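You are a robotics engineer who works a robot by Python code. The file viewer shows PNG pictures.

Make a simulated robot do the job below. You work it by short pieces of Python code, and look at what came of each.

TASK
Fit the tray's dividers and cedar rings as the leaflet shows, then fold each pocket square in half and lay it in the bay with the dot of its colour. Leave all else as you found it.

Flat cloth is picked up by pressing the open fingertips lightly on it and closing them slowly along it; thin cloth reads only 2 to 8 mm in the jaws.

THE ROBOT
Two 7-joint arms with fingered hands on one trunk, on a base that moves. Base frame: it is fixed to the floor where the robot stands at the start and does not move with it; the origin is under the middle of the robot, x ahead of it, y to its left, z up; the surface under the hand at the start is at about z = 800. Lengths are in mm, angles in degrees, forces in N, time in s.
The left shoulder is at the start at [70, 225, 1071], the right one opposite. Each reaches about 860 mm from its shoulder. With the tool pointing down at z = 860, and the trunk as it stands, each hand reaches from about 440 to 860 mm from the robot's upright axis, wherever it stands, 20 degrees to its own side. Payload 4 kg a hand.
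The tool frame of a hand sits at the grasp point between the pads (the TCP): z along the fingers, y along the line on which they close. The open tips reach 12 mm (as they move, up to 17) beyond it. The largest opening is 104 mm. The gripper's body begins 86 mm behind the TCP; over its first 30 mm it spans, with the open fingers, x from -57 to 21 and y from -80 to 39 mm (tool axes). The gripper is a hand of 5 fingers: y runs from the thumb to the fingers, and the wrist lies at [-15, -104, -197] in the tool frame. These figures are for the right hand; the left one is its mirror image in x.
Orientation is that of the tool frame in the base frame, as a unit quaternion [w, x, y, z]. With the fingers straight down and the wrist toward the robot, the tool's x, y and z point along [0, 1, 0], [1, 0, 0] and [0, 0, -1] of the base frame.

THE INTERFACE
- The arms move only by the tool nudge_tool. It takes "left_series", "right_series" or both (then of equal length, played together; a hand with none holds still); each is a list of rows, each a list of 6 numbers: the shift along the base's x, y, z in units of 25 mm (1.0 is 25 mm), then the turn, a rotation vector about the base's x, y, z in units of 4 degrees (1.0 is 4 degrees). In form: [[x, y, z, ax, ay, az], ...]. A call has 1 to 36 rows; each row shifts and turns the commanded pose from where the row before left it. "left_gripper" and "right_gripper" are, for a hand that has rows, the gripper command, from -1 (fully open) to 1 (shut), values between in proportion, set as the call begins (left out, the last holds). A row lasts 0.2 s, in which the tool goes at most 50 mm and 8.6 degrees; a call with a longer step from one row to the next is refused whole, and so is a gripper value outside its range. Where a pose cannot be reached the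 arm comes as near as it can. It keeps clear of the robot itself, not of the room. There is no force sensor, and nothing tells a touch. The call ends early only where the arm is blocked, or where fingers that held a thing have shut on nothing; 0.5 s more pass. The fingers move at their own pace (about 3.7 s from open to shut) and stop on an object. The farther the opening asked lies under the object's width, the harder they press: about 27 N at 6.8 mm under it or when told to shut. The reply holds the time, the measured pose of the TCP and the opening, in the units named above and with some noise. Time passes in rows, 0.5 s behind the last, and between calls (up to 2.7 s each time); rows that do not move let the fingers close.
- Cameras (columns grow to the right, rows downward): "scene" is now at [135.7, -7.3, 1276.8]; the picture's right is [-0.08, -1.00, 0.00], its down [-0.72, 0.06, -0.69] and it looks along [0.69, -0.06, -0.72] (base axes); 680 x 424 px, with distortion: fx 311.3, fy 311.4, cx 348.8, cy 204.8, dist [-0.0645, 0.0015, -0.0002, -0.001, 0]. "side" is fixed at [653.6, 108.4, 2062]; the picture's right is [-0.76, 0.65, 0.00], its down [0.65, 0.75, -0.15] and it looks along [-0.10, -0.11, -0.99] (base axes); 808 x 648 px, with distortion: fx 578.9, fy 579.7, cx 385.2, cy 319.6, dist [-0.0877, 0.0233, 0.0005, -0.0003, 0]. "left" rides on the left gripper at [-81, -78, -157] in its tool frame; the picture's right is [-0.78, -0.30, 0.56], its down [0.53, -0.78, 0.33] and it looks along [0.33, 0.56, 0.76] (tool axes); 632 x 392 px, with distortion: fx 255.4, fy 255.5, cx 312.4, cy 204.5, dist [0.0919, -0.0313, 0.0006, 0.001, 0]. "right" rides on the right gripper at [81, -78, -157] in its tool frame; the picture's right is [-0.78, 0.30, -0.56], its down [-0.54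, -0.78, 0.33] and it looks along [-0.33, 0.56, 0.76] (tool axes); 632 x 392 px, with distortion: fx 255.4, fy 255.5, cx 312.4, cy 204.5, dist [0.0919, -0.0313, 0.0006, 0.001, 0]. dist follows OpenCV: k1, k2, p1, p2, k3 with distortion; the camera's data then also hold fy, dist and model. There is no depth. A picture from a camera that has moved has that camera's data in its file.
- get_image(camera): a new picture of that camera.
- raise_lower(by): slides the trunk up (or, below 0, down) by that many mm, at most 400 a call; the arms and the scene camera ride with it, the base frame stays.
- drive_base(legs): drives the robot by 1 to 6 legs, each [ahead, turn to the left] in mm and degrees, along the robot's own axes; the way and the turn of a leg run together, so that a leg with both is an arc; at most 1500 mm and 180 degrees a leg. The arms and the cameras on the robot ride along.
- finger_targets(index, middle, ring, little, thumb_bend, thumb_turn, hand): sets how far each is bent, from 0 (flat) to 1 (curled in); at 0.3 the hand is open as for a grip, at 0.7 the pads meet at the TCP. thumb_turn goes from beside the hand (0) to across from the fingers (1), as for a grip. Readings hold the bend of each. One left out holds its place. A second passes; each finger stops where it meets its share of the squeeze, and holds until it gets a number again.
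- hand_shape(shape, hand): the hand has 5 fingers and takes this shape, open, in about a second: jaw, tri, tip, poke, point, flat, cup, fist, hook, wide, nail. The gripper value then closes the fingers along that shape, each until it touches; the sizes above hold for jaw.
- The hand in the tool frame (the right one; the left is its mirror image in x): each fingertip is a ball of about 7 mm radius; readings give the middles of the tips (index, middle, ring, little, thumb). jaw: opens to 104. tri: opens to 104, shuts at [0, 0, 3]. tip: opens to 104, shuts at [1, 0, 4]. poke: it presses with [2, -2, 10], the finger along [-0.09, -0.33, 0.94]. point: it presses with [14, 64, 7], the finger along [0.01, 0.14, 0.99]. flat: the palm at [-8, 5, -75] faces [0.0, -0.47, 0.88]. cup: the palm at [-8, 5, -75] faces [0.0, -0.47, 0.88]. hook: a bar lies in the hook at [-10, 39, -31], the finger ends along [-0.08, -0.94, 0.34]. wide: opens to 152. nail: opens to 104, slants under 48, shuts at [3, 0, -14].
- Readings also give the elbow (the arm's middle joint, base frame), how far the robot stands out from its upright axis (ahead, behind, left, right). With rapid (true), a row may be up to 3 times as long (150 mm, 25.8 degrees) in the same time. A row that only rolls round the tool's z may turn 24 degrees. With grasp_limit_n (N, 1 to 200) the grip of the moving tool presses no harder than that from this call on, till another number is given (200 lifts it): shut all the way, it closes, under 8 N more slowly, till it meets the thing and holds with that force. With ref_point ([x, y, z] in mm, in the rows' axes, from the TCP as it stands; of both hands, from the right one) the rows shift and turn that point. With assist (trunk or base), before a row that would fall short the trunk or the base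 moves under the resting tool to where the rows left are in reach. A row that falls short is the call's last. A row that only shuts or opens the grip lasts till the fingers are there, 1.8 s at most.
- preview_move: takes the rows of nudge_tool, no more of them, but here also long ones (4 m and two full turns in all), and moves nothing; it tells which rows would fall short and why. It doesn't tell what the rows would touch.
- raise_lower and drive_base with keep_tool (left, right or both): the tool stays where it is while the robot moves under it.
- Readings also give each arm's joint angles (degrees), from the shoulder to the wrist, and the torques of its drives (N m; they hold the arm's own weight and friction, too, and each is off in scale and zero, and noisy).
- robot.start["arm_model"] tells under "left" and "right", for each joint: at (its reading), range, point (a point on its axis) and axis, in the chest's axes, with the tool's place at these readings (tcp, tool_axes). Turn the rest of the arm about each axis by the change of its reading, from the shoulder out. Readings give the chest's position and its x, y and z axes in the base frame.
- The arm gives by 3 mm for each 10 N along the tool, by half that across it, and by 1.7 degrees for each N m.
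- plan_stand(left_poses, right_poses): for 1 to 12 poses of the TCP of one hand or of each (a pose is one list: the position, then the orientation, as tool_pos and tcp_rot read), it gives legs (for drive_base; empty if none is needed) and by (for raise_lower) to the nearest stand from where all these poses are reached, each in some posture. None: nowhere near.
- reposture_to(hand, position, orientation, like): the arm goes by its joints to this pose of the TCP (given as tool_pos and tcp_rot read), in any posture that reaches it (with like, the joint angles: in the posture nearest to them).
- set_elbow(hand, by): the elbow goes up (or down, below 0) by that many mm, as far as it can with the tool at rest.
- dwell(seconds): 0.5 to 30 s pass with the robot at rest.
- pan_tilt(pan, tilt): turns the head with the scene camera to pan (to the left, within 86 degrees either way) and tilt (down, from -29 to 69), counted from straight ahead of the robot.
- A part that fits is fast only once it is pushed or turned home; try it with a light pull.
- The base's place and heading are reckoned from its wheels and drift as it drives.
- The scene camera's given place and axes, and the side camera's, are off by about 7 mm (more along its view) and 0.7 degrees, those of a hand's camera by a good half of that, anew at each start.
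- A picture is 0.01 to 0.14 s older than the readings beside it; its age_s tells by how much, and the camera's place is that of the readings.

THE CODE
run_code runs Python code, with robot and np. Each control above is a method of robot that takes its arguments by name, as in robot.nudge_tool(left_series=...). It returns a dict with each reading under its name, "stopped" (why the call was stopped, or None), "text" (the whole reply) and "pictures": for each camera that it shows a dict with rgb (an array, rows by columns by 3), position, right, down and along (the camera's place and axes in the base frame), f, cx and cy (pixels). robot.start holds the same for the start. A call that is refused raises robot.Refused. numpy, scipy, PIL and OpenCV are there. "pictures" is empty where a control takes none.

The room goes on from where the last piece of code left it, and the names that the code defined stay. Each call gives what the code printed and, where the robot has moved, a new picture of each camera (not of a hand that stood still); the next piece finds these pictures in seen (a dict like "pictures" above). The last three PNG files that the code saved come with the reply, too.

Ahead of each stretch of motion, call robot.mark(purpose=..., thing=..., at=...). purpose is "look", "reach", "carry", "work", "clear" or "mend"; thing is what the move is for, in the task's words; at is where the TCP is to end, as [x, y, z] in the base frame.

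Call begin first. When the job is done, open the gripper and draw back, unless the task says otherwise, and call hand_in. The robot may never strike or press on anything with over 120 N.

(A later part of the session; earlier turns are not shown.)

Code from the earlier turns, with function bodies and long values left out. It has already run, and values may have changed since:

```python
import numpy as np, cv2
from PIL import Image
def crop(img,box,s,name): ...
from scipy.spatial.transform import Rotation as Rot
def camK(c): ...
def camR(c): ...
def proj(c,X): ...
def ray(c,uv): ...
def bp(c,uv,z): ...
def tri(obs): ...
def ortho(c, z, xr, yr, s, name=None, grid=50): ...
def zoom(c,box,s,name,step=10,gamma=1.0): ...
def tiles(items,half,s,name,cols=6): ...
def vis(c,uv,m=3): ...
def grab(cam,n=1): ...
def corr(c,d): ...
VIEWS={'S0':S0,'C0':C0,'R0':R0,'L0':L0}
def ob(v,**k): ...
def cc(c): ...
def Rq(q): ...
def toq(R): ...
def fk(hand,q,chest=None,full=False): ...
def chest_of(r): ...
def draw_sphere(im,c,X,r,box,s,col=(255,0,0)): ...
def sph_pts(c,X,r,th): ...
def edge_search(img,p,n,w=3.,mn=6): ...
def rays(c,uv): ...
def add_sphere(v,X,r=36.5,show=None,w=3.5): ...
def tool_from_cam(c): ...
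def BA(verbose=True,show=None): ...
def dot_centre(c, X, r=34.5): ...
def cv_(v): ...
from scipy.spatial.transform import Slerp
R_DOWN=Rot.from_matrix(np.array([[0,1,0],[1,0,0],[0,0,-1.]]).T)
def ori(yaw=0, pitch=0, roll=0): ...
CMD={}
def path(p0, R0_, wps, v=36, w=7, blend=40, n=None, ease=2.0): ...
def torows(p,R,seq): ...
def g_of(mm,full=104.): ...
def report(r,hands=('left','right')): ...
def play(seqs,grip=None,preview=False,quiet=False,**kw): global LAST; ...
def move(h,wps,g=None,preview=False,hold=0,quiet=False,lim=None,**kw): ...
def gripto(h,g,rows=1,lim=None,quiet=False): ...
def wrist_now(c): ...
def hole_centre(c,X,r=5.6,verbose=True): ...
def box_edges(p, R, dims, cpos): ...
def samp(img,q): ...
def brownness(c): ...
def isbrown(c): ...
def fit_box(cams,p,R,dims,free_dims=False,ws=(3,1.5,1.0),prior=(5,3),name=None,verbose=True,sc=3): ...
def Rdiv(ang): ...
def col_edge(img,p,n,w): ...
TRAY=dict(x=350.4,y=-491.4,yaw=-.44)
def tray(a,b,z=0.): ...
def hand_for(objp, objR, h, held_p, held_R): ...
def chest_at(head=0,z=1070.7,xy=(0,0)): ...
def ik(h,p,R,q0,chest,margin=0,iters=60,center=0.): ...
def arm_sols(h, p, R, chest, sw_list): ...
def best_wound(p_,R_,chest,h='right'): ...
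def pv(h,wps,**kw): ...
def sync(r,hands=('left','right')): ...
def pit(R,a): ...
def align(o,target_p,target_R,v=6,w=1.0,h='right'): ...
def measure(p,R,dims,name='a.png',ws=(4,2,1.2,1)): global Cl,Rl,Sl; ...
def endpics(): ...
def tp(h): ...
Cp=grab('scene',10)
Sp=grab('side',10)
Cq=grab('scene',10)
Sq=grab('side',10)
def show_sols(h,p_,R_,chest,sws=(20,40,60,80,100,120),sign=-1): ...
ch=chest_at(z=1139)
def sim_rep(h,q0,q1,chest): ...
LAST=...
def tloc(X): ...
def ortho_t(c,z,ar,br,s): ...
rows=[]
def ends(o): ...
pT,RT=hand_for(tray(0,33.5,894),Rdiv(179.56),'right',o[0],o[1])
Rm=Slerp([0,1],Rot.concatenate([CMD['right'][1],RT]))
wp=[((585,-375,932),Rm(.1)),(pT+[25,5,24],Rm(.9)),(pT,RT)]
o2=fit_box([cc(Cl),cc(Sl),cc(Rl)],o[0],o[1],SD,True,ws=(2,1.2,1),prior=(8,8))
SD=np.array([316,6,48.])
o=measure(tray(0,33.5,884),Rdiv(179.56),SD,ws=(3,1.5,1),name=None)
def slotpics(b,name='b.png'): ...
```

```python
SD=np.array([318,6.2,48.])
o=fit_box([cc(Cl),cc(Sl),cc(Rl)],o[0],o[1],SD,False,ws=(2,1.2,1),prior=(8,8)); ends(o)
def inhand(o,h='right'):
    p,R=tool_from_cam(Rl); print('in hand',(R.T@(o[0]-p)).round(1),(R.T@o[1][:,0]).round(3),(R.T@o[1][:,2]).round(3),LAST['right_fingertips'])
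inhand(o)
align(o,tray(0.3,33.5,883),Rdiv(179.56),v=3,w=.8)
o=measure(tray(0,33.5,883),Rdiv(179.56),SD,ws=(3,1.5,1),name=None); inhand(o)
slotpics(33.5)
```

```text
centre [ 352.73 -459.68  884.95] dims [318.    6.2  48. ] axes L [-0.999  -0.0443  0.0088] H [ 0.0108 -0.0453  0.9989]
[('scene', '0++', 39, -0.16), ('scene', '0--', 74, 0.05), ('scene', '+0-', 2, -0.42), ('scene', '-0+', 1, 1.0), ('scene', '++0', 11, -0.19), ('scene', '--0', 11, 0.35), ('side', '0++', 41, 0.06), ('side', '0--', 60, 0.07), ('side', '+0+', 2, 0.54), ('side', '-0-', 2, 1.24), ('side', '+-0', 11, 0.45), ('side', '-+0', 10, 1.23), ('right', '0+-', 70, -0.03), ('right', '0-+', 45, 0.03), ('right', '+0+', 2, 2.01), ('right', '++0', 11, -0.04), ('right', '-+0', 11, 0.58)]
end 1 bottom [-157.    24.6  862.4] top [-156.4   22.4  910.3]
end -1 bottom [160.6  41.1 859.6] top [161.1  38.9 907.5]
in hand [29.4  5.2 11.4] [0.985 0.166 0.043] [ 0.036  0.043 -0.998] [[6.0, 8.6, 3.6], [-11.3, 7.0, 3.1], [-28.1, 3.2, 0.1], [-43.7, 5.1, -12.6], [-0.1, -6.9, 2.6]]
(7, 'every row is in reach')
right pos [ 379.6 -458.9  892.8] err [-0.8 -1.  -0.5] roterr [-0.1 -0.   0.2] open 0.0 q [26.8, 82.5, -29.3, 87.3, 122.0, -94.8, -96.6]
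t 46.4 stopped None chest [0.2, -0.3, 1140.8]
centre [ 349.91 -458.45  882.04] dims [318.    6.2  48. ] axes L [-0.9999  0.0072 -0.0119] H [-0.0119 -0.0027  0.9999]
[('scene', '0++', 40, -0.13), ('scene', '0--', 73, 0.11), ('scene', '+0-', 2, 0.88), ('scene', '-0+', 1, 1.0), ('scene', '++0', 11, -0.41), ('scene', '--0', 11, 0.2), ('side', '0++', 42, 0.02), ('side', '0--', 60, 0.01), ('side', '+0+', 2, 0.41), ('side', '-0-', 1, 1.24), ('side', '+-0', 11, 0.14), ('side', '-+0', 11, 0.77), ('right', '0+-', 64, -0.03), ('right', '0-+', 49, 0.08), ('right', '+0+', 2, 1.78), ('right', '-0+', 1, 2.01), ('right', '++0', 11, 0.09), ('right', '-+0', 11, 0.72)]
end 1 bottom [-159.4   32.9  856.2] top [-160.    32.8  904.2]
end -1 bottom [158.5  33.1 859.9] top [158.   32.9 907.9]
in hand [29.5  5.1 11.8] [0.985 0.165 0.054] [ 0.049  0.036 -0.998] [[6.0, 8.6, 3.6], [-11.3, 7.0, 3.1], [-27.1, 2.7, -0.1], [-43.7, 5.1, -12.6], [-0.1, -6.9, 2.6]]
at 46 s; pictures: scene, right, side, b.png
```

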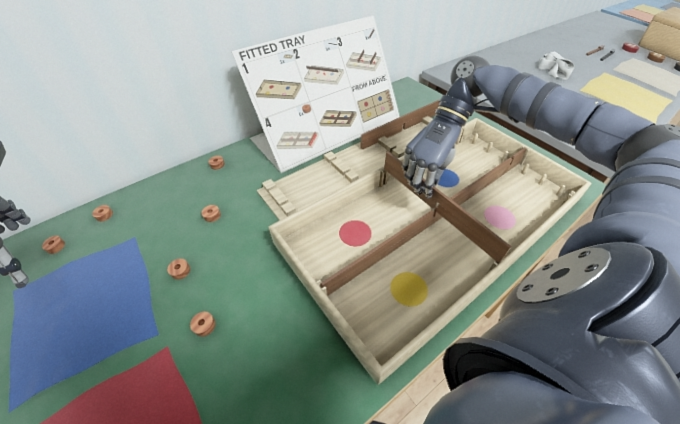

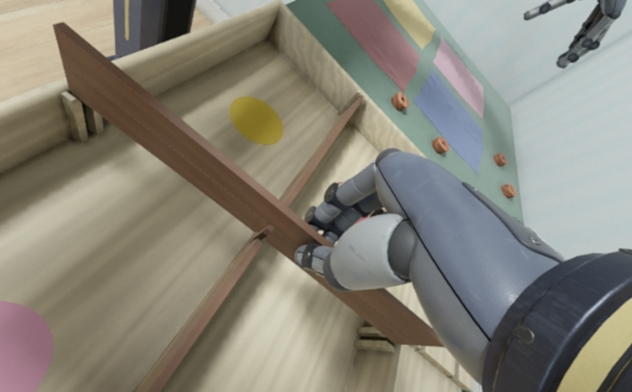

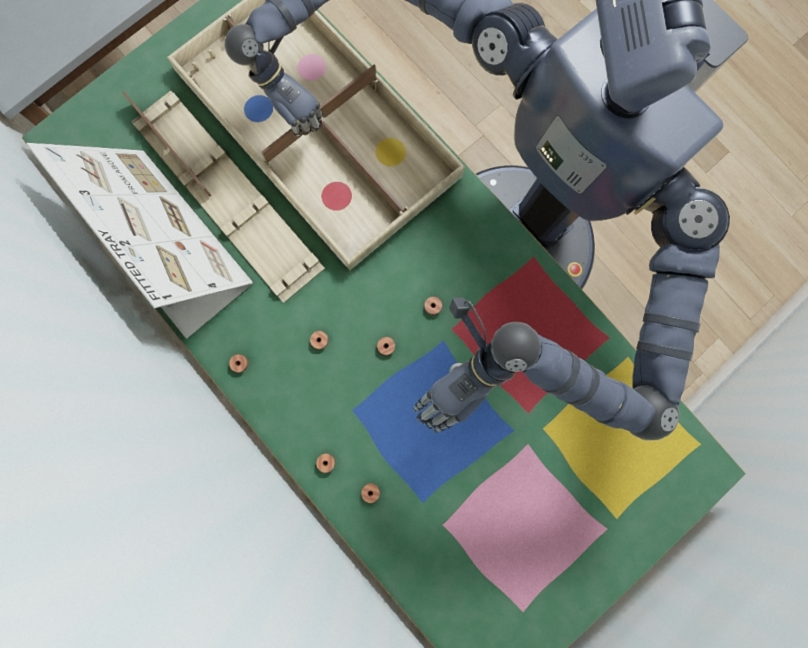

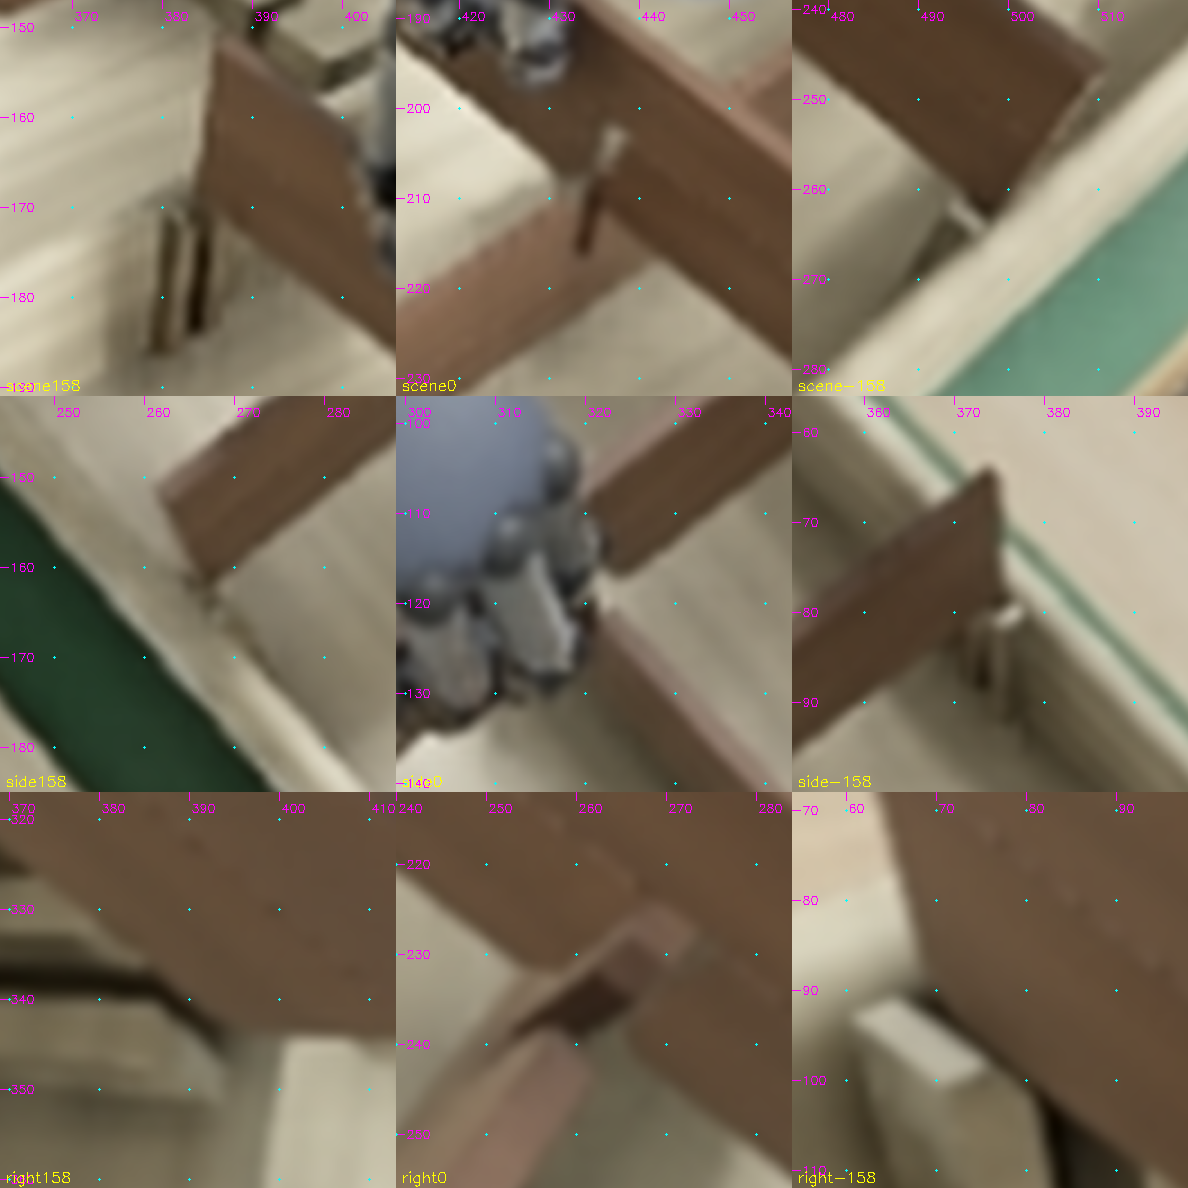

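```python
p1,R1=hand_for(tray(0.4,33.5,881),Rdiv(179.56),'right',o[0],o[1])
move('right',[(p1,R1),(p1-[0,0,20],None)],v=4,w=.4,blend=1)
o=measure(tray(0,33.5,861),Rdiv(179.56),SD,ws=(3,1.5,1),name=None); inhand(o)
slotpics(33.5)
```

```text
right pos [ 381.2 -458.3  871.2] err [-0.4 -1.  -0.7] roterr [0.1 0.  0.3] open 0.0 q [26.0, 80.3, -30.1, 85.8, 120.1, -94.2, -97.6]
t 48.5 stopped None chest [0.2, -0.3, 1140.8]
centre [ 351.38 -457.79  860.74] dims [318.    6.2  48. ] axes L [-1.      0.0065  0.002 ] H [ 0.0019 -0.0056  1.    ]
[('scene', '0++', 49, -0.12), ('scene', '0--', 65, 0.1), ('scene', '-0+', 2, 0.15), ('scene', '++0', 11, -0.26), ('scene', '--0', 12, 0.04), ('side', '0++', 37, -0.01), ('side', '0--', 54, 0.04), ('side', '+0+', 1, -0.35), ('side', '+-0', 12, 0.13), ('side', '-+0', 12, 0.68), ('right', '0+-', 58, -0.04), ('right', '0-+', 51, 0.06), ('right', '+0+', 2, 1.54), ('right', '-0+', 1, 1.98), ('right', '++0', 9, 0.02), ('right', '-+0', 7, 0.95)]
end 1 bottom [-158.3   33.6  837. ] top [-158.2   33.3  885. ]
end -1 bottom [159.7  33.9 836.4] top [159.8  33.7 884.4]
in hand [29.6  5.2 11.7] [0.985 0.165 0.053] [ 0.048  0.034 -0.998] [[6.0, 8.6, 3.6], [-11.3, 7.0, 3.1], [-27.1, 2.7, -0.1], [-43.7, 5.1, -12.6], [-0.1, -6.9, 2.6]]
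at 49 s; pictures: scene, right, side, b.png
```

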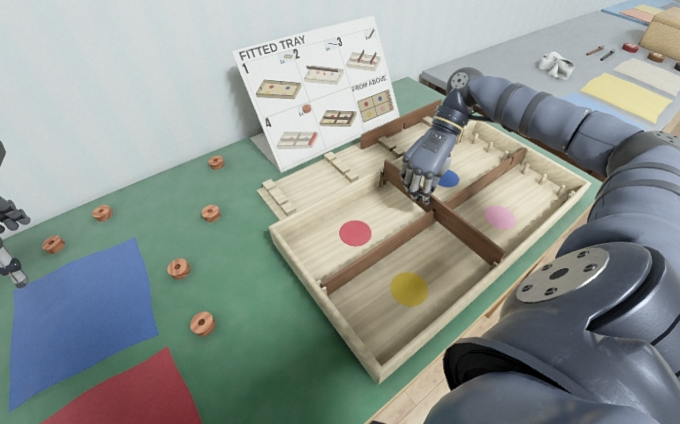

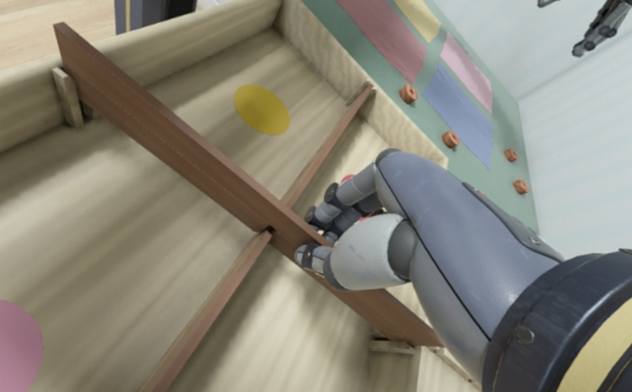

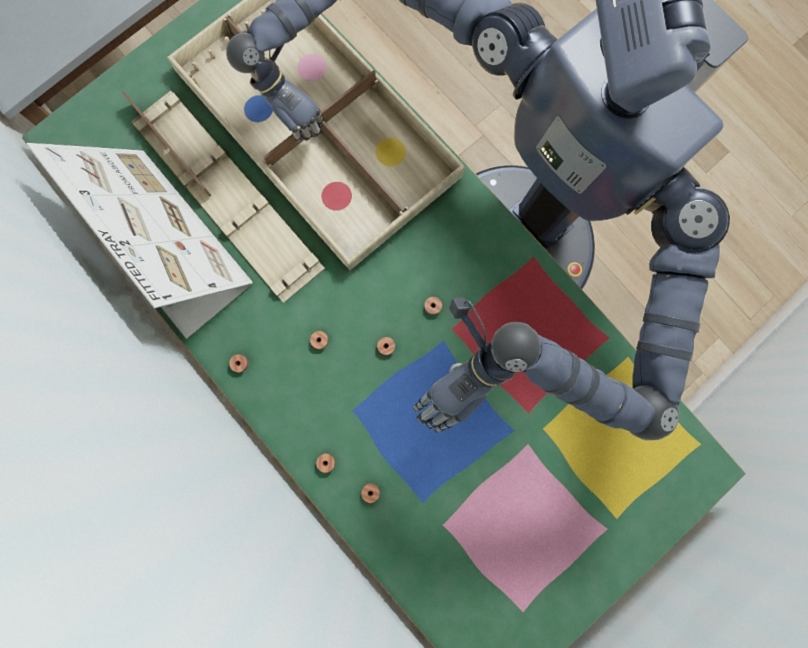

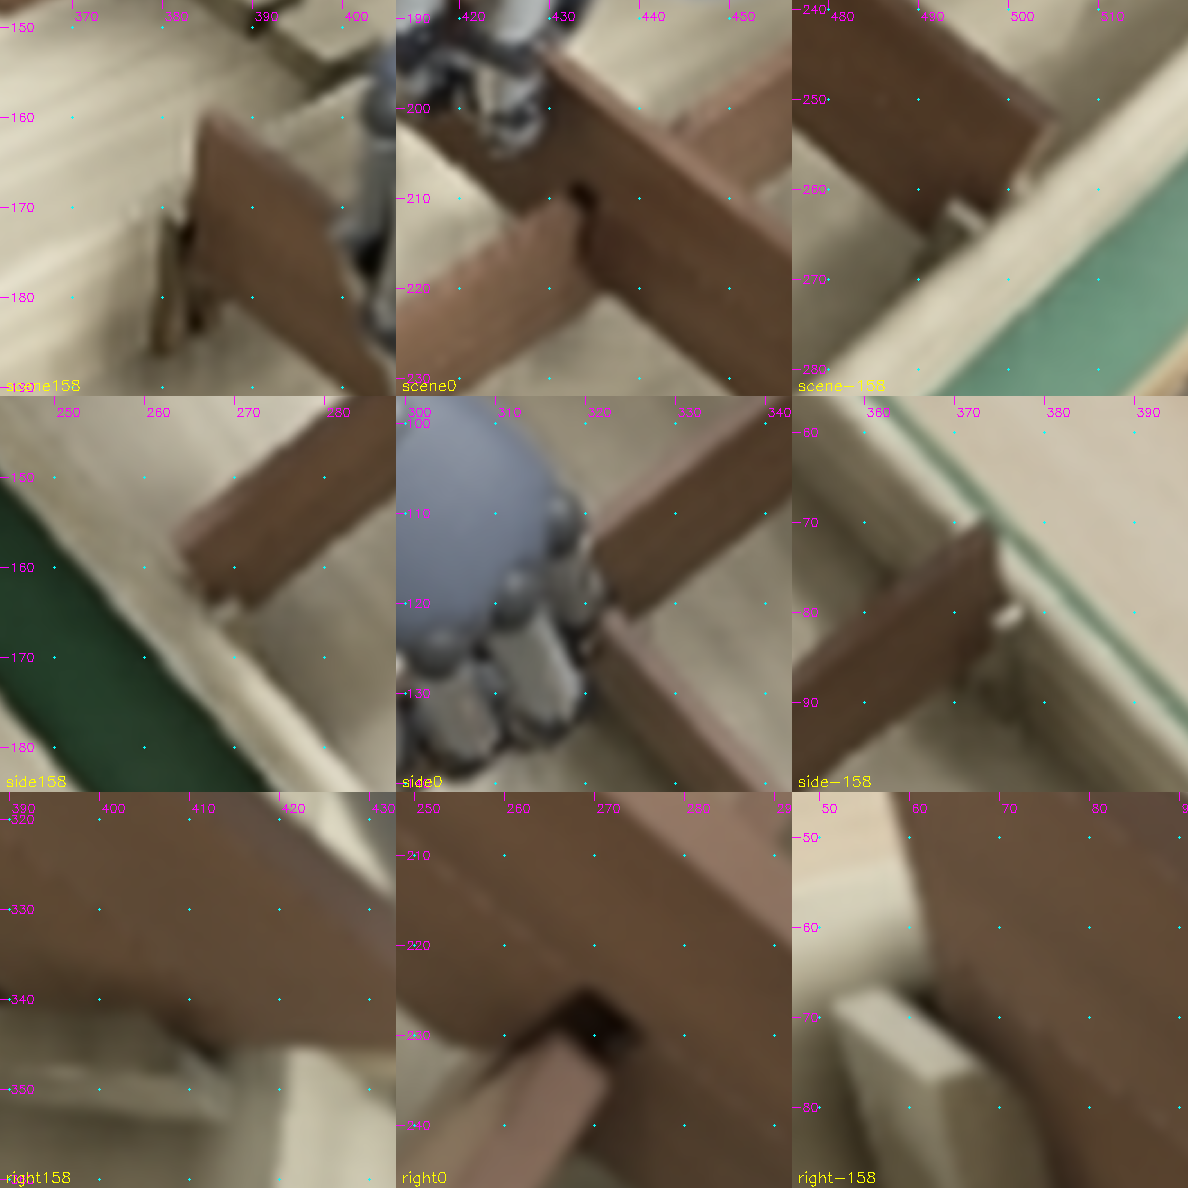

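```python
robot.mark(purpose='work',thing='first cross divider',at=[381,-458,842])
p1=CMD['right'][0].copy(); b0=tp('right')-p1; print('base err',b0)
move('right',[(p1-[0,0,35.5],None)],v=5)
print('press',tp('right')-CMD['right'][0]-b0,tp('right'),LAST['right_joint torques'])
o=measure(tray(0,33.5,832),Rdiv(179.56),SD,ws=(2,1.5,1),name=None); inhand(o); slotpics(33.5)
```

```text
base err [ 0.38114592 -1.21154562 -1.07234955]
right pos [ 381.4 -457.6  842. ] err [-0.2 -0.3  5.6] roterr [ 0.  -0.3  0.1] open 0.0 q [23.9, 78.4, -31.1, 84.1, 118.4, -91.7, -100.1]
t 50.7 stopped None chest [-0.7, 0.7, 1141.0]
press [0.31049371 0.76294578 6.32477701] [ 382.33472928 -457.78088626  841.63253127] [1.88, 11.63, 5.82, 1.23, -0.35, 0.1, -0.14]
centre [ 350.22 -456.95  832.  ] dims [318.    6.2  48. ] axes L [-1.      0.0056  0.0028] H [0.0029 0.0077 1.    ]
[('scene', '0++', 49, -0.16), ('scene', '0--', 64, 0.12), ('scene', '-0+', 2, -0.69), ('scene', '++0', 1, 0.41), ('scene', '--0', 11, 1.01), ('side', '0++', 28, -0.14), ('side', '0--', 41, 0.2), ('side', '+-0', 12, -0.7), ('side', '-+0', 6, 1.15), ('right', '0+-', 53, -0.06), ('right', '0-+', 43, 0.06), ('right', '-+0', 4, -0.15)]
end 1 bottom [-159.5   33.9  808.5] top [-159.4   34.3  856.5]
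end -1 bottom [158.5  34.6 807.5] top [158.6  35.  855.5]
in hand [31.1  5.5 11.3] [0.986 0.162 0.048] [ 0.041  0.046 -0.998] [[6.0, 8.6, 3.6], [-9.2, 7.4, 4.6], [-27.6, 3.2, 0.0], [-43.7, 5.1, -12.6], [-0.1, -6.9, 2.6]]
at 51 s; pictures: scene, right, side, b.png
```

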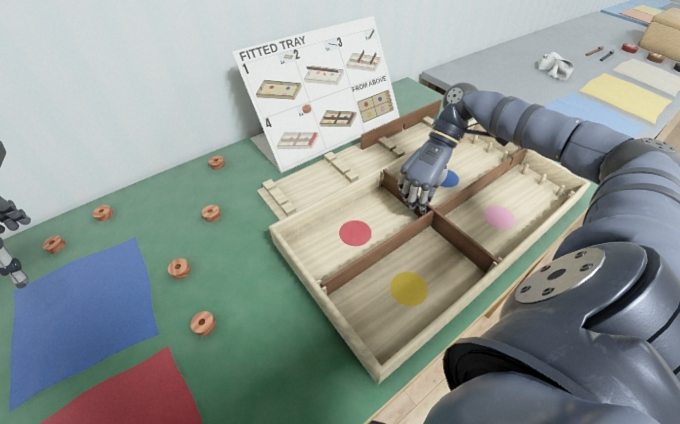

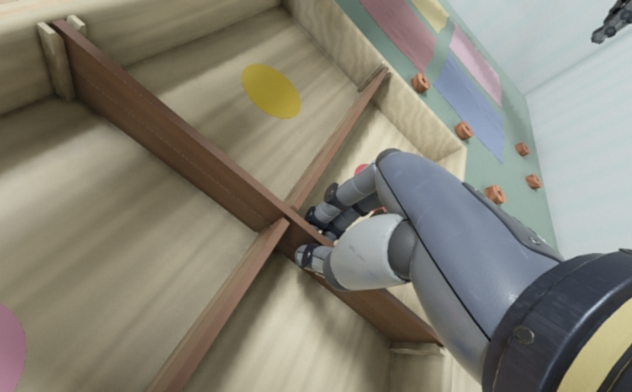

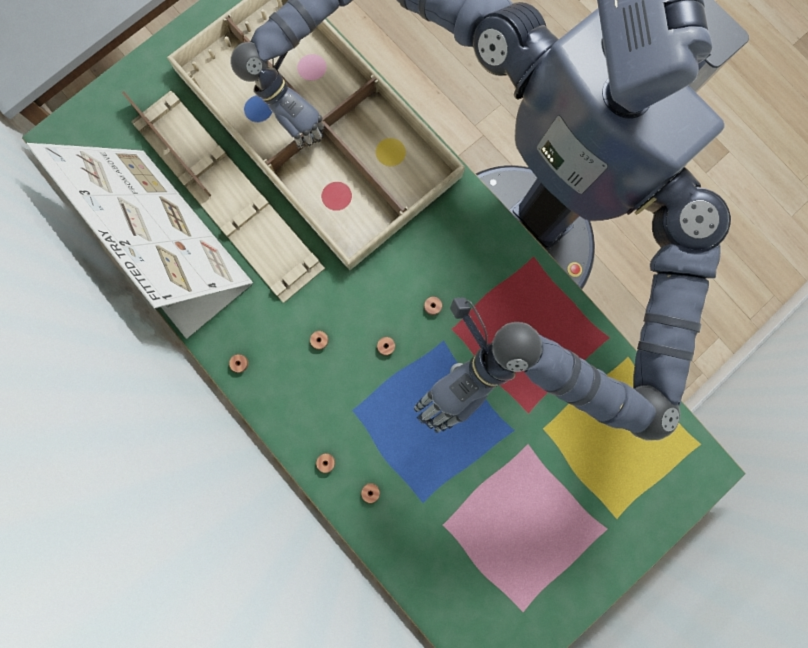

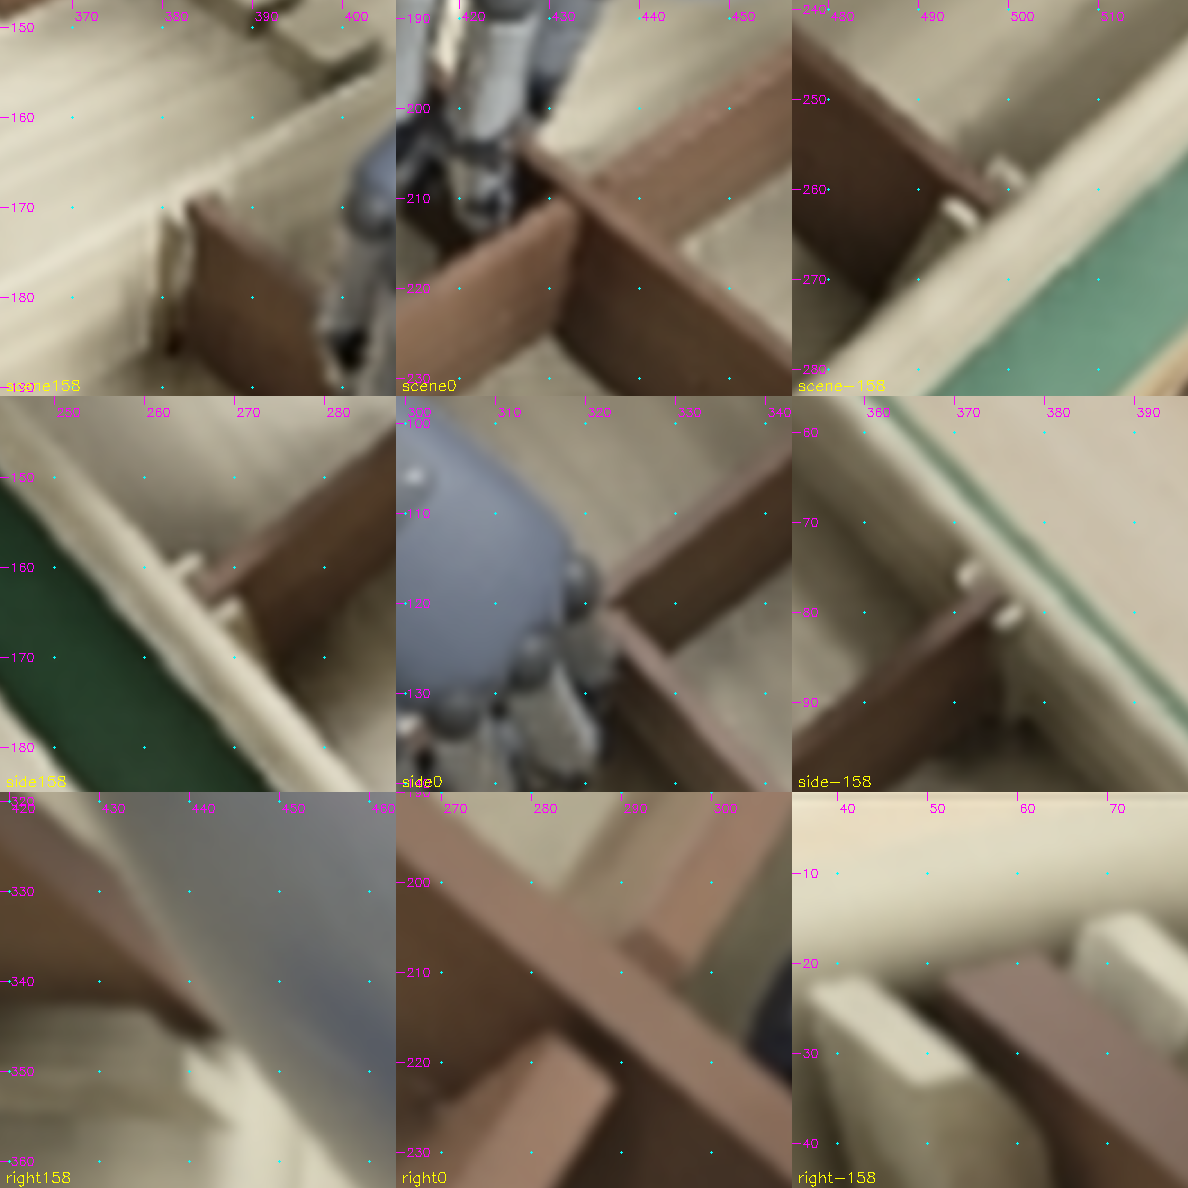

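```python
p2=CMD['right'][0].copy()
move('right',[(p2+[0,0,10.5],None)],v=4)
print('pull',tp('right')-CMD['right'][0]-b0,tp('right'),LAST['right_joint torques'])
o=measure(tray(0,33.5,832),Rdiv(179.56),SD,ws=(2,1.5,1),name=None); inhand(o); slotpics(33.5)
```

```text
right pos [ 381.5 -457.9  847. ] err [-0.1 -0.6  0.1] roterr [0.  0.  0.1] open 0.0 q [24.2, 78.8, -30.8, 84.6, 118.7, -92.2, -99.4]
t 52.1 stopped None chest [0.3, -0.2, 1140.8]
pull [0.29062989 0.19319182 0.91080279] [ 382.31486546 -458.35064022  846.71855705] [6.37, 14.99, 9.0, 1.63, 0.68, -0.39, 0.06]
centre [ 350.31 -457.31  836.15] dims [318.    6.2  48. ] axes L [-1.      0.0062 -0.005 ] H [-0.005  -0.0082  1.    ]
[('scene', '0++', 48, -0.14), ('scene', '0--', 54, 0.12), ('scene', '-0+', 2, -0.26), ('scene', '++0', 2, 0.16), ('scene', '--0', 12, 0.11), ('side', '0++', 36, -0.1), ('side', '0--', 40, 0.2), ('side', '+0+', 2, 0.69), ('side', '+-0', 9, -1.33), ('side', '-+0', 4, -0.03), ('right', '0+-', 38, -0.1), ('right', '0-+', 43, 0.06), ('right', '+0+', 2, -0.01), ('right', '-0+', 1, 2.3), ('right', '++0', 1, 1.29), ('right', '-+0', 4, -0.49)]
end 1 bottom [-159.2   34.1  811.4] top [-159.5   33.7  859.4]
end -1 bottom [158.8  34.5 812.9] top [158.5  34.1 860.9]
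in hand [30.9  5.6 12.3] [0.985 0.163 0.06 ] [ 0.055  0.031 -0.998] [[6.0, 8.6, 3.6], [-9.2, 7.4, 4.6], [-28.3, 4.3, 0.2], [-43.7, 5.1, -12.6], [-0.1, -6.9, 2.6]]
at 52 s; pictures: scene, right, side, b.png
```

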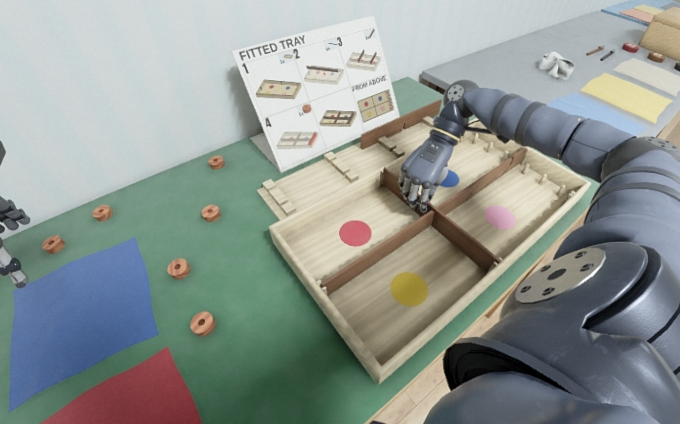

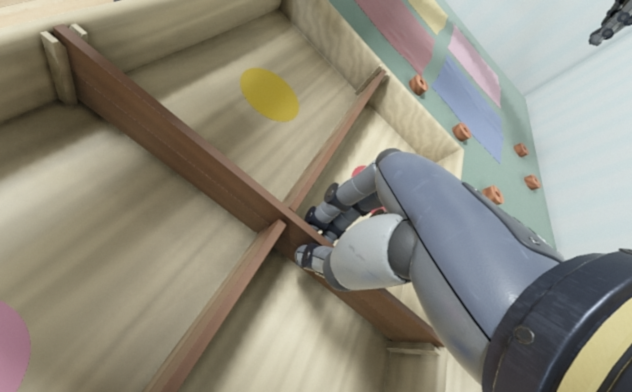

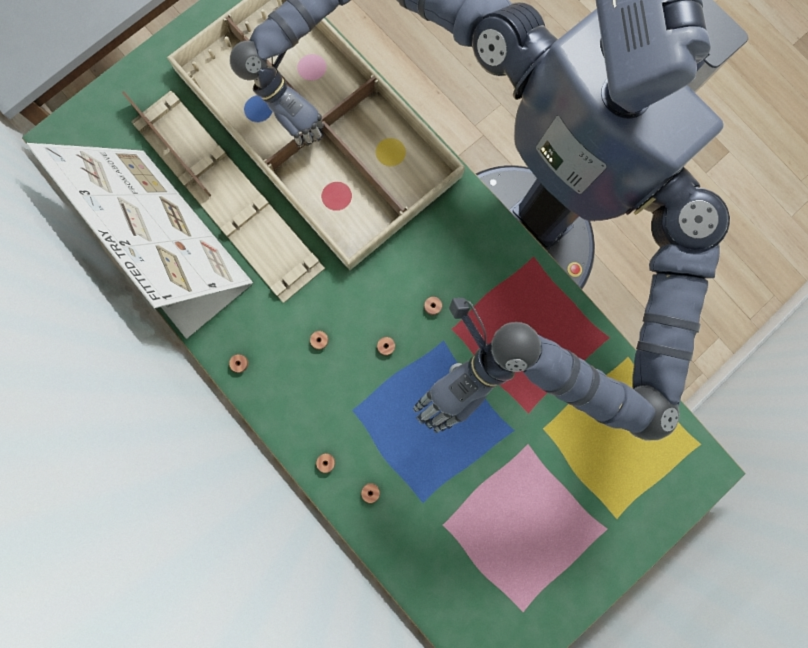

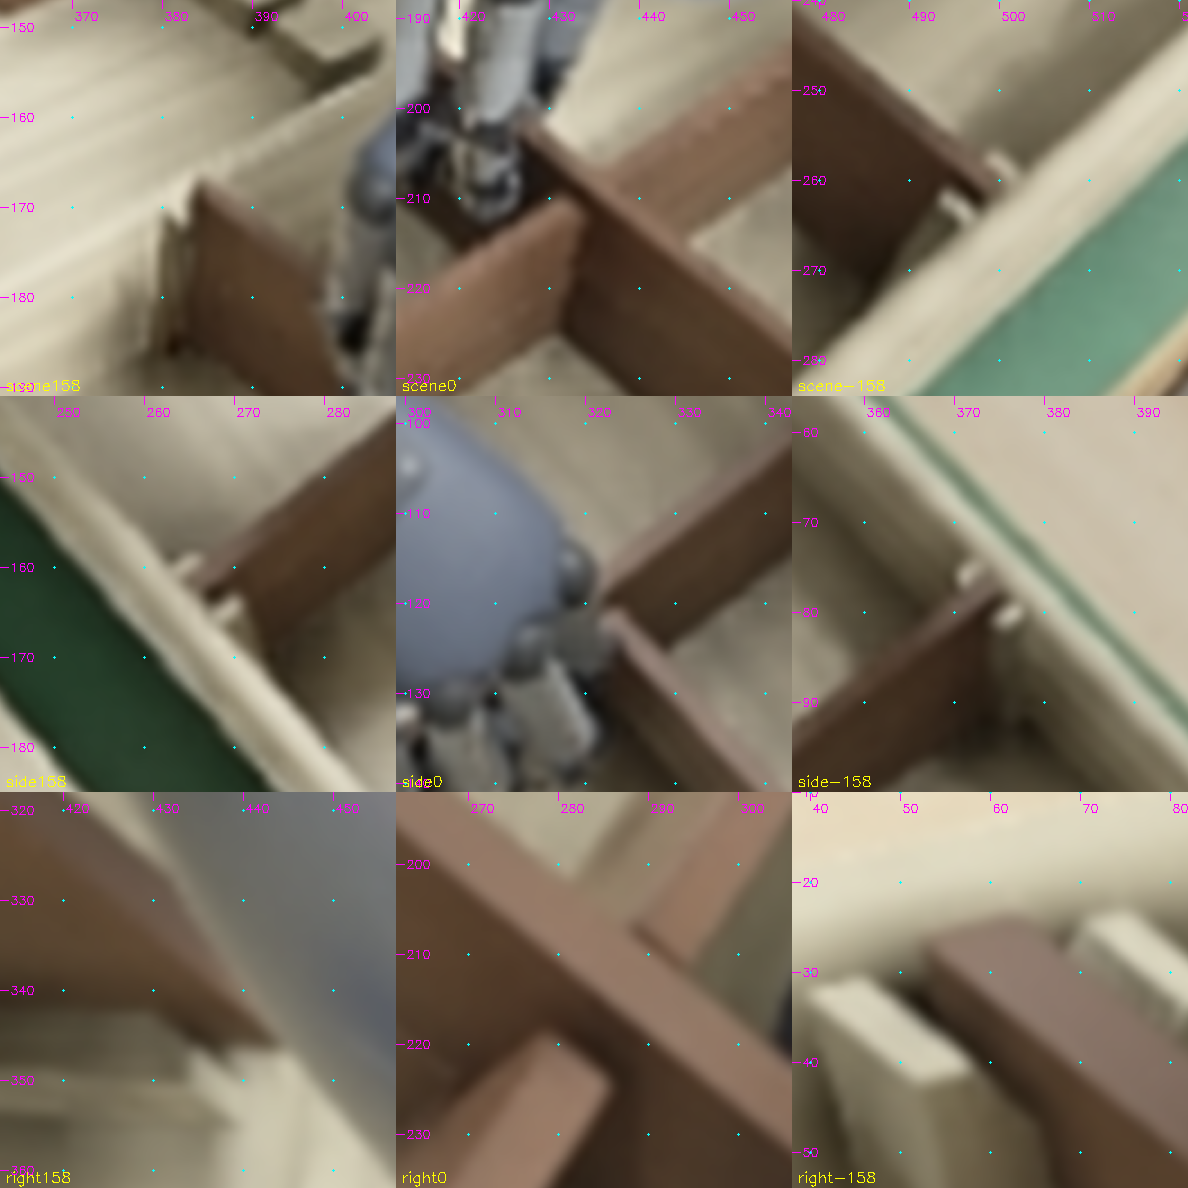

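```python
def lum_edge_line(c,A,B,w=2.5,m=40):
    c2=cc(c); X=np.linspace(A,B,m); u=proj(c2,X); up=proj(c2,X+[0,0,1])-u
    tg=u[-1]-u[0]; tg/=np.linalg.norm(tg); n=np.tile([-tg[1],tg[0]],(m,1)); k=(up*n).sum(1)
    e=edge_search(c['rgb'],u,n,w,4); d=((e-u)*n).sum(1)/k
    return np.nanmedian(d).round(2),np.nanstd(d).round(2),np.isfinite(d).sum()
for lab,c in [('pressed',Cp),('pulled',Cq),('released',VIEWS['C6']),('later',VIEWS['C7']),('now',Cl)]:
    print(lab,[lum_edge_line(c,tray(3,b0_,856),tray(3,b1_,856)) for b0_,b1_ in [(290,220),(220,150),(150,90)]],'rim',lum_edge_line(c,tray(-170,100,856),tray(-170,250,856)))
for lab,c in [('pressed',Sp),('pulled',Sq),('released',VIEWS['S6']),('now',Sl)]:
    print(lab,[lum_edge_line(c,tray(-3,b0_,856),tray(-3,b1_,856),2) for b0_,b1_ in [(290,220),(150,90),(-150,-230)]])
```

```text
pressed [(0.63, 0.21, 39), (0.49, 0.28, 40), (0.6, 0.33, 40)] rim (10.93, 16.99, 7)
code47:6: RuntimeWarning: All-NaN slice encountered
  return np.nanmedian(d).round(2),np.nanstd(d).round(2),np.isfinite(d).sum()
numpy/lib/_nanfunctions_impl.py:2015: RuntimeWarning: Degrees of freedom <= 0 for slice.
  var = nanvar(a, axis=axis, dtype=dtype, out=out, ddof=ddof,
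pulled [(2.35, 1.9, 40), (2.12, 0.26, 40), (2.35, 0.31, 40)] rim (nan, nan, 0)
released [(3.26, 0.19, 40), (3.24, 0.36, 40), (3.6, 0.24, 40)] rim (2.06, 5.95, 8)
later [(3.42, 1.95, 40), (3.21, 0.21, 40), (3.32, 0.33, 40)] rim (-12.25, 0.0, 1)
now [(3.12, 3.38, 40), (3.07, 0.4, 40), (3.42, 4.26, 29)] rim (nan, nan, 0)
pressed [(-16.8, 0.36, 39), (-17.38, 3.6, 34), (0.86, 1.06, 40)]
pulled [(-15.25, 0.49, 40), (-16.11, 0.37, 40), (2.84, 0.91, 40)]
released [(-0.63, 0.48, 17), (-1.95, 0.93, 40), (-4.36, 1.09, 40)]
now [(nan, nan, 0), (nan, nan, 0), (-5.16, 10.94, 24)]
at 52 s; pictures: none, as the robot has not moved
```

```python
p2=CMD['right'][0].copy(); z_home=p2[2]-4.2
move('right',[((p2[0],p2[1],z_home+28),None)],v=10,quiet=True)
print('up',tp('right')-CMD['right'][0])
move('right',[((p2[0],p2[1],z_home-12),None)],v=6)
print('press',tp('right')-CMD['right'][0],tp('right'),LAST['right_joint torques'])
o=measure(tray(0,33.5,832),Rdiv(179.56),SD,ws=(2,1.5,1),name=None); inhand(o); Rpr=Rl
```

```text
up [ 0.6657367  -0.78274669 -0.7426218 ]
right pos [ 381.4 -456.8  840.8] err [-0.2  0.5 10.1] roterr [ 0.2 -0.6  0.1] open 0.0 q [23.3, 78.2, -30.5, 84.1, 118.2, -91.6, -100.2]
t 55.5 stopped None chest [-1.4, 1.6, 1141.0]
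press [0.4397398  0.22628844 9.82621816] [ 382.08282946 -457.10599798  840.50632198] [0.28, 9.03, 3.26, 1.04, -1.25, 0.45, -0.13]
centre [ 351.06 -456.6   832.04] dims [318.    6.2  48. ] axes L [-1.      0.0055  0.0028] H [0.0028 0.0058 1.    ]
[('scene', '0++', 48, -0.13), ('scene', '0--', 61, 0.15), ('scene', '-0+', 2, -0.34), ('scene', '--0', 9, 1.35), ('side', '0++', 27, -0.16), ('side', '0--', 37, 0.18), ('side', '+-0', 12, -0.37), ('side', '-+0', 4, 1.54), ('right', '0+-', 49, -0.06), ('right', '0-+', 44, 0.04), ('right', '-+0', 4, -0.32)]
end 1 bottom [-158.7   34.3  808.5] top [-158.5   34.6  856.5]
end -1 bottom [159.3  35.  807.6] top [159.5  35.3 855.6]
in hand [30.2  5.   9.9] [0.986 0.162 0.044] [ 0.038  0.043 -0.998] [[6.0, 8.0, 4.4], [-10.3, 6.4, 3.3], [-27.4, 2.6, 0.9], [-43.7, 5.1, -12.6], [-0.1, -6.9, 2.6]]
at 56 s; pictures: scene, right, side
```

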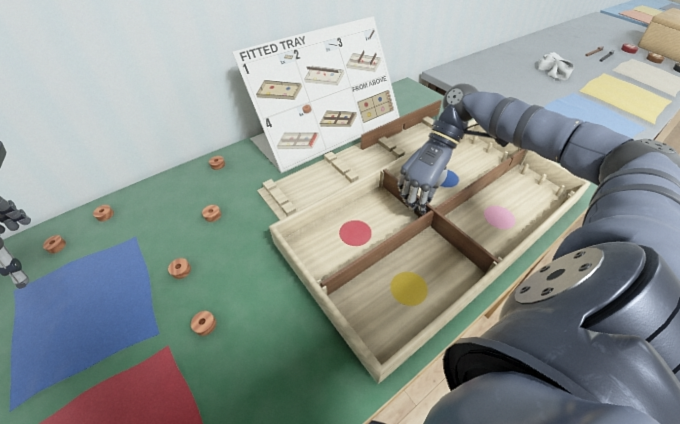

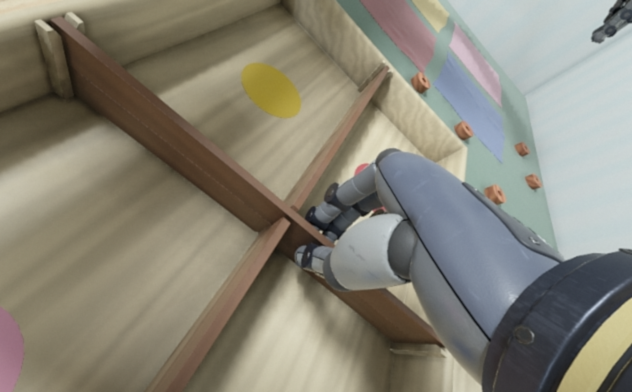

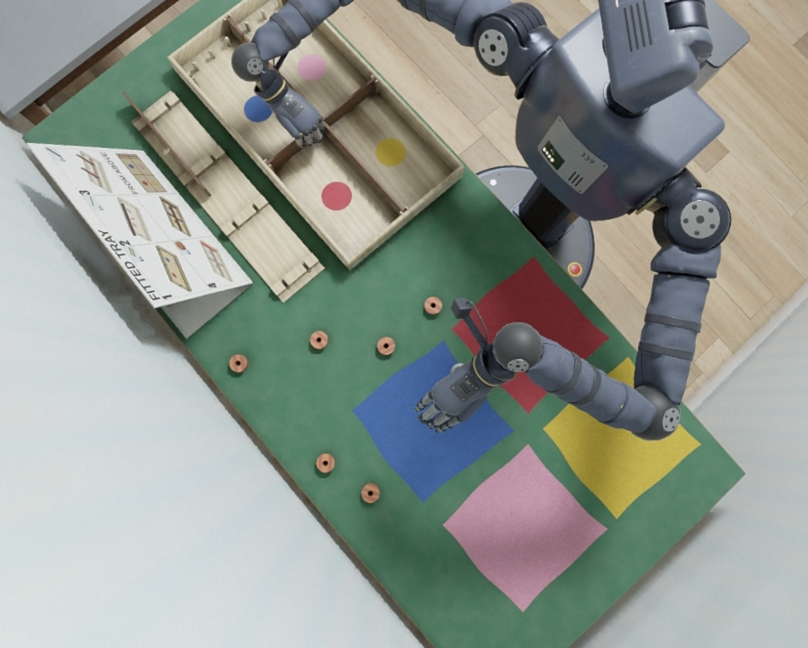

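```python
move('right',[((p2[0],p2[1],844.5),None)],v=4)
print('pull',tp('right')-CMD['right'][0],tp('right'),LAST['right_joint torques'])
o=measure(tray(0,33.5,832),Rdiv(179.56),SD,ws=(2,1.5,1),name=None); inhand(o)
Image.fromarray(np.hstack([zoom(c,(25,0,105,80),8) for c in (Rpr,Rl)])).save('a.png')
```

```text
right pos [ 381.2 -457.7  844.6] err [-0.4 -0.4  0.1] roterr [ 0.  -0.1  0.4] open 0.0 q [23.6, 78.5, -30.2, 84.6, 118.3, -92.2, -99.6]
t 57.0 stopped None chest [0.2, -0.3, 1140.8]
pull [ 0.38512923 -0.63441525 -0.40149547] [ 382.02821889 -457.96670166  844.09850453] [5.46, 14.19, 8.63, 1.66, 1.02, -0.31, 0.21]
centre [ 350.83 -456.48  834.65] dims [318.    6.2  48. ] axes L [-0.9999  0.0067 -0.0108] H [-0.0107  0.0133  0.9999]
[('scene', '0++', 46, -0.18), ('scene', '0--', 55, 0.13), ('scene', '-0+', 2, -0.12), ('scene', '--0', 10, 1.23), ('side', '0++', 28, -0.1), ('side', '0--', 33, 0.27), ('side', '+-0', 10, -0.65), ('side', '-+0', 4, -0.14), ('right', '0+-', 44, -0.06), ('right', '0-+', 44, 0.07), ('right', '+0+', 1, 1.91), ('right', '++0', 1, 1.45), ('right', '-+0', 7, -0.11)]
end 1 bottom [-158.6   34.5  808.9] top [-159.1   35.1  856.9]
end -1 bottom [159.4  34.8 812.4] top [158.9  35.4 860.4]
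in hand [30.1  6.1 11.2] [0.984 0.166 0.065] [ 0.057  0.053 -0.997] [[5.4, 8.5, 3.7], [-10.0, 6.5, 4.1], [-27.3, 4.0, 0.1], [-43.7, 5.1, -12.6], [1.3, -5.9, 3.2]]
at 57 s; pictures: scene, right, side, a.png
```

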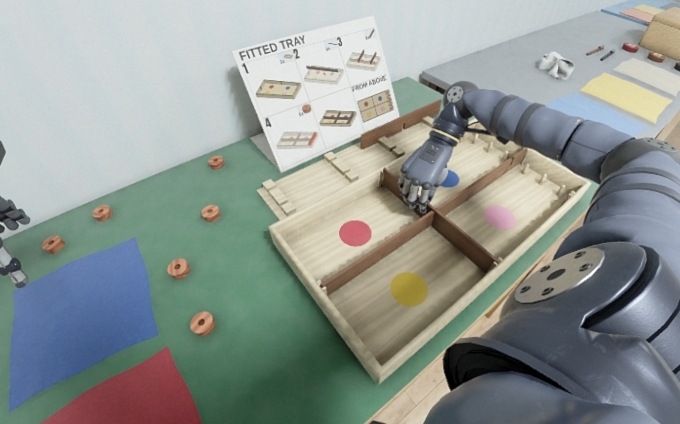

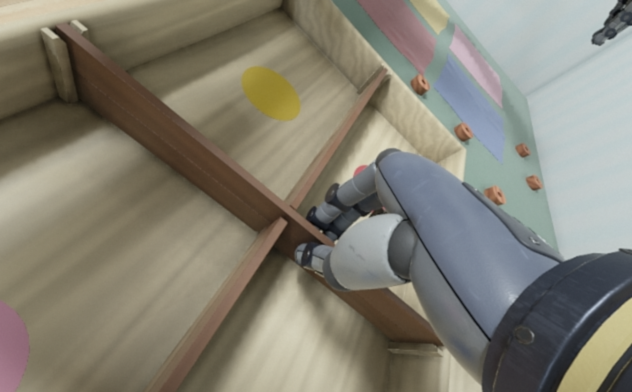

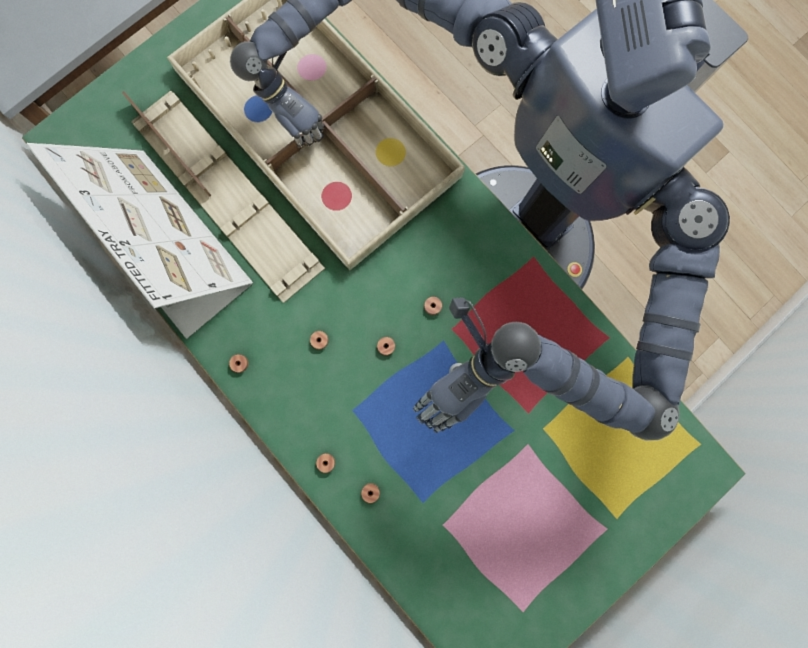

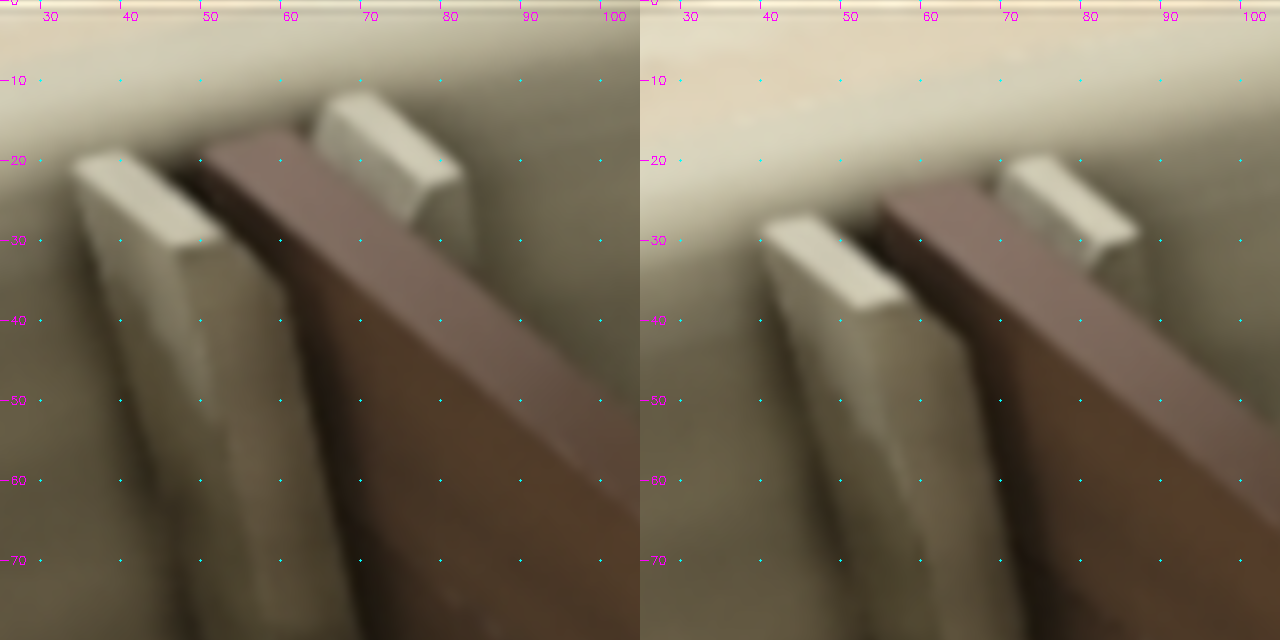

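```python
move('right',[((p2[0],p2[1],839.5),None)],v=4,quiet=True)
robot.mark(purpose='clear',thing='first cross divider',at=[382,-458,900])
p1=CMD['right'][0].copy(); R1=CMD['right'][1]
play({'right':[(p1+[0,0,1],R1)]*3},{'right':g_of(32)},quiet=True)
robot.mark(purpose='reach',thing='second cross divider',at=[650,-602,840])
Rs2=ori(9,2,-12)
wp=[(p1+[0,0,75],R1),((640,-600,905),Rs2),((650.2,-602,880),Rs2)]
print(pv('right',wp+[((650.2,-602,840),None)],v=30,w=7))
move('right',wp,v=30,w=7)
```

```text
(20, 'every row is in reach')
right pos [ 649.6 -602.8  879.9] err [-0.6 -0.8 -0.1] roterr [-0.1  0.2 -0.1] open 30.6 q [56.7, 55.1, -35.2, 49.4, 66.9, -57.1, -31.3]
t 63.2 stopped None chest [0.1, -0.1, 1141.6]
at 63 s; pictures: scene, right, side
```

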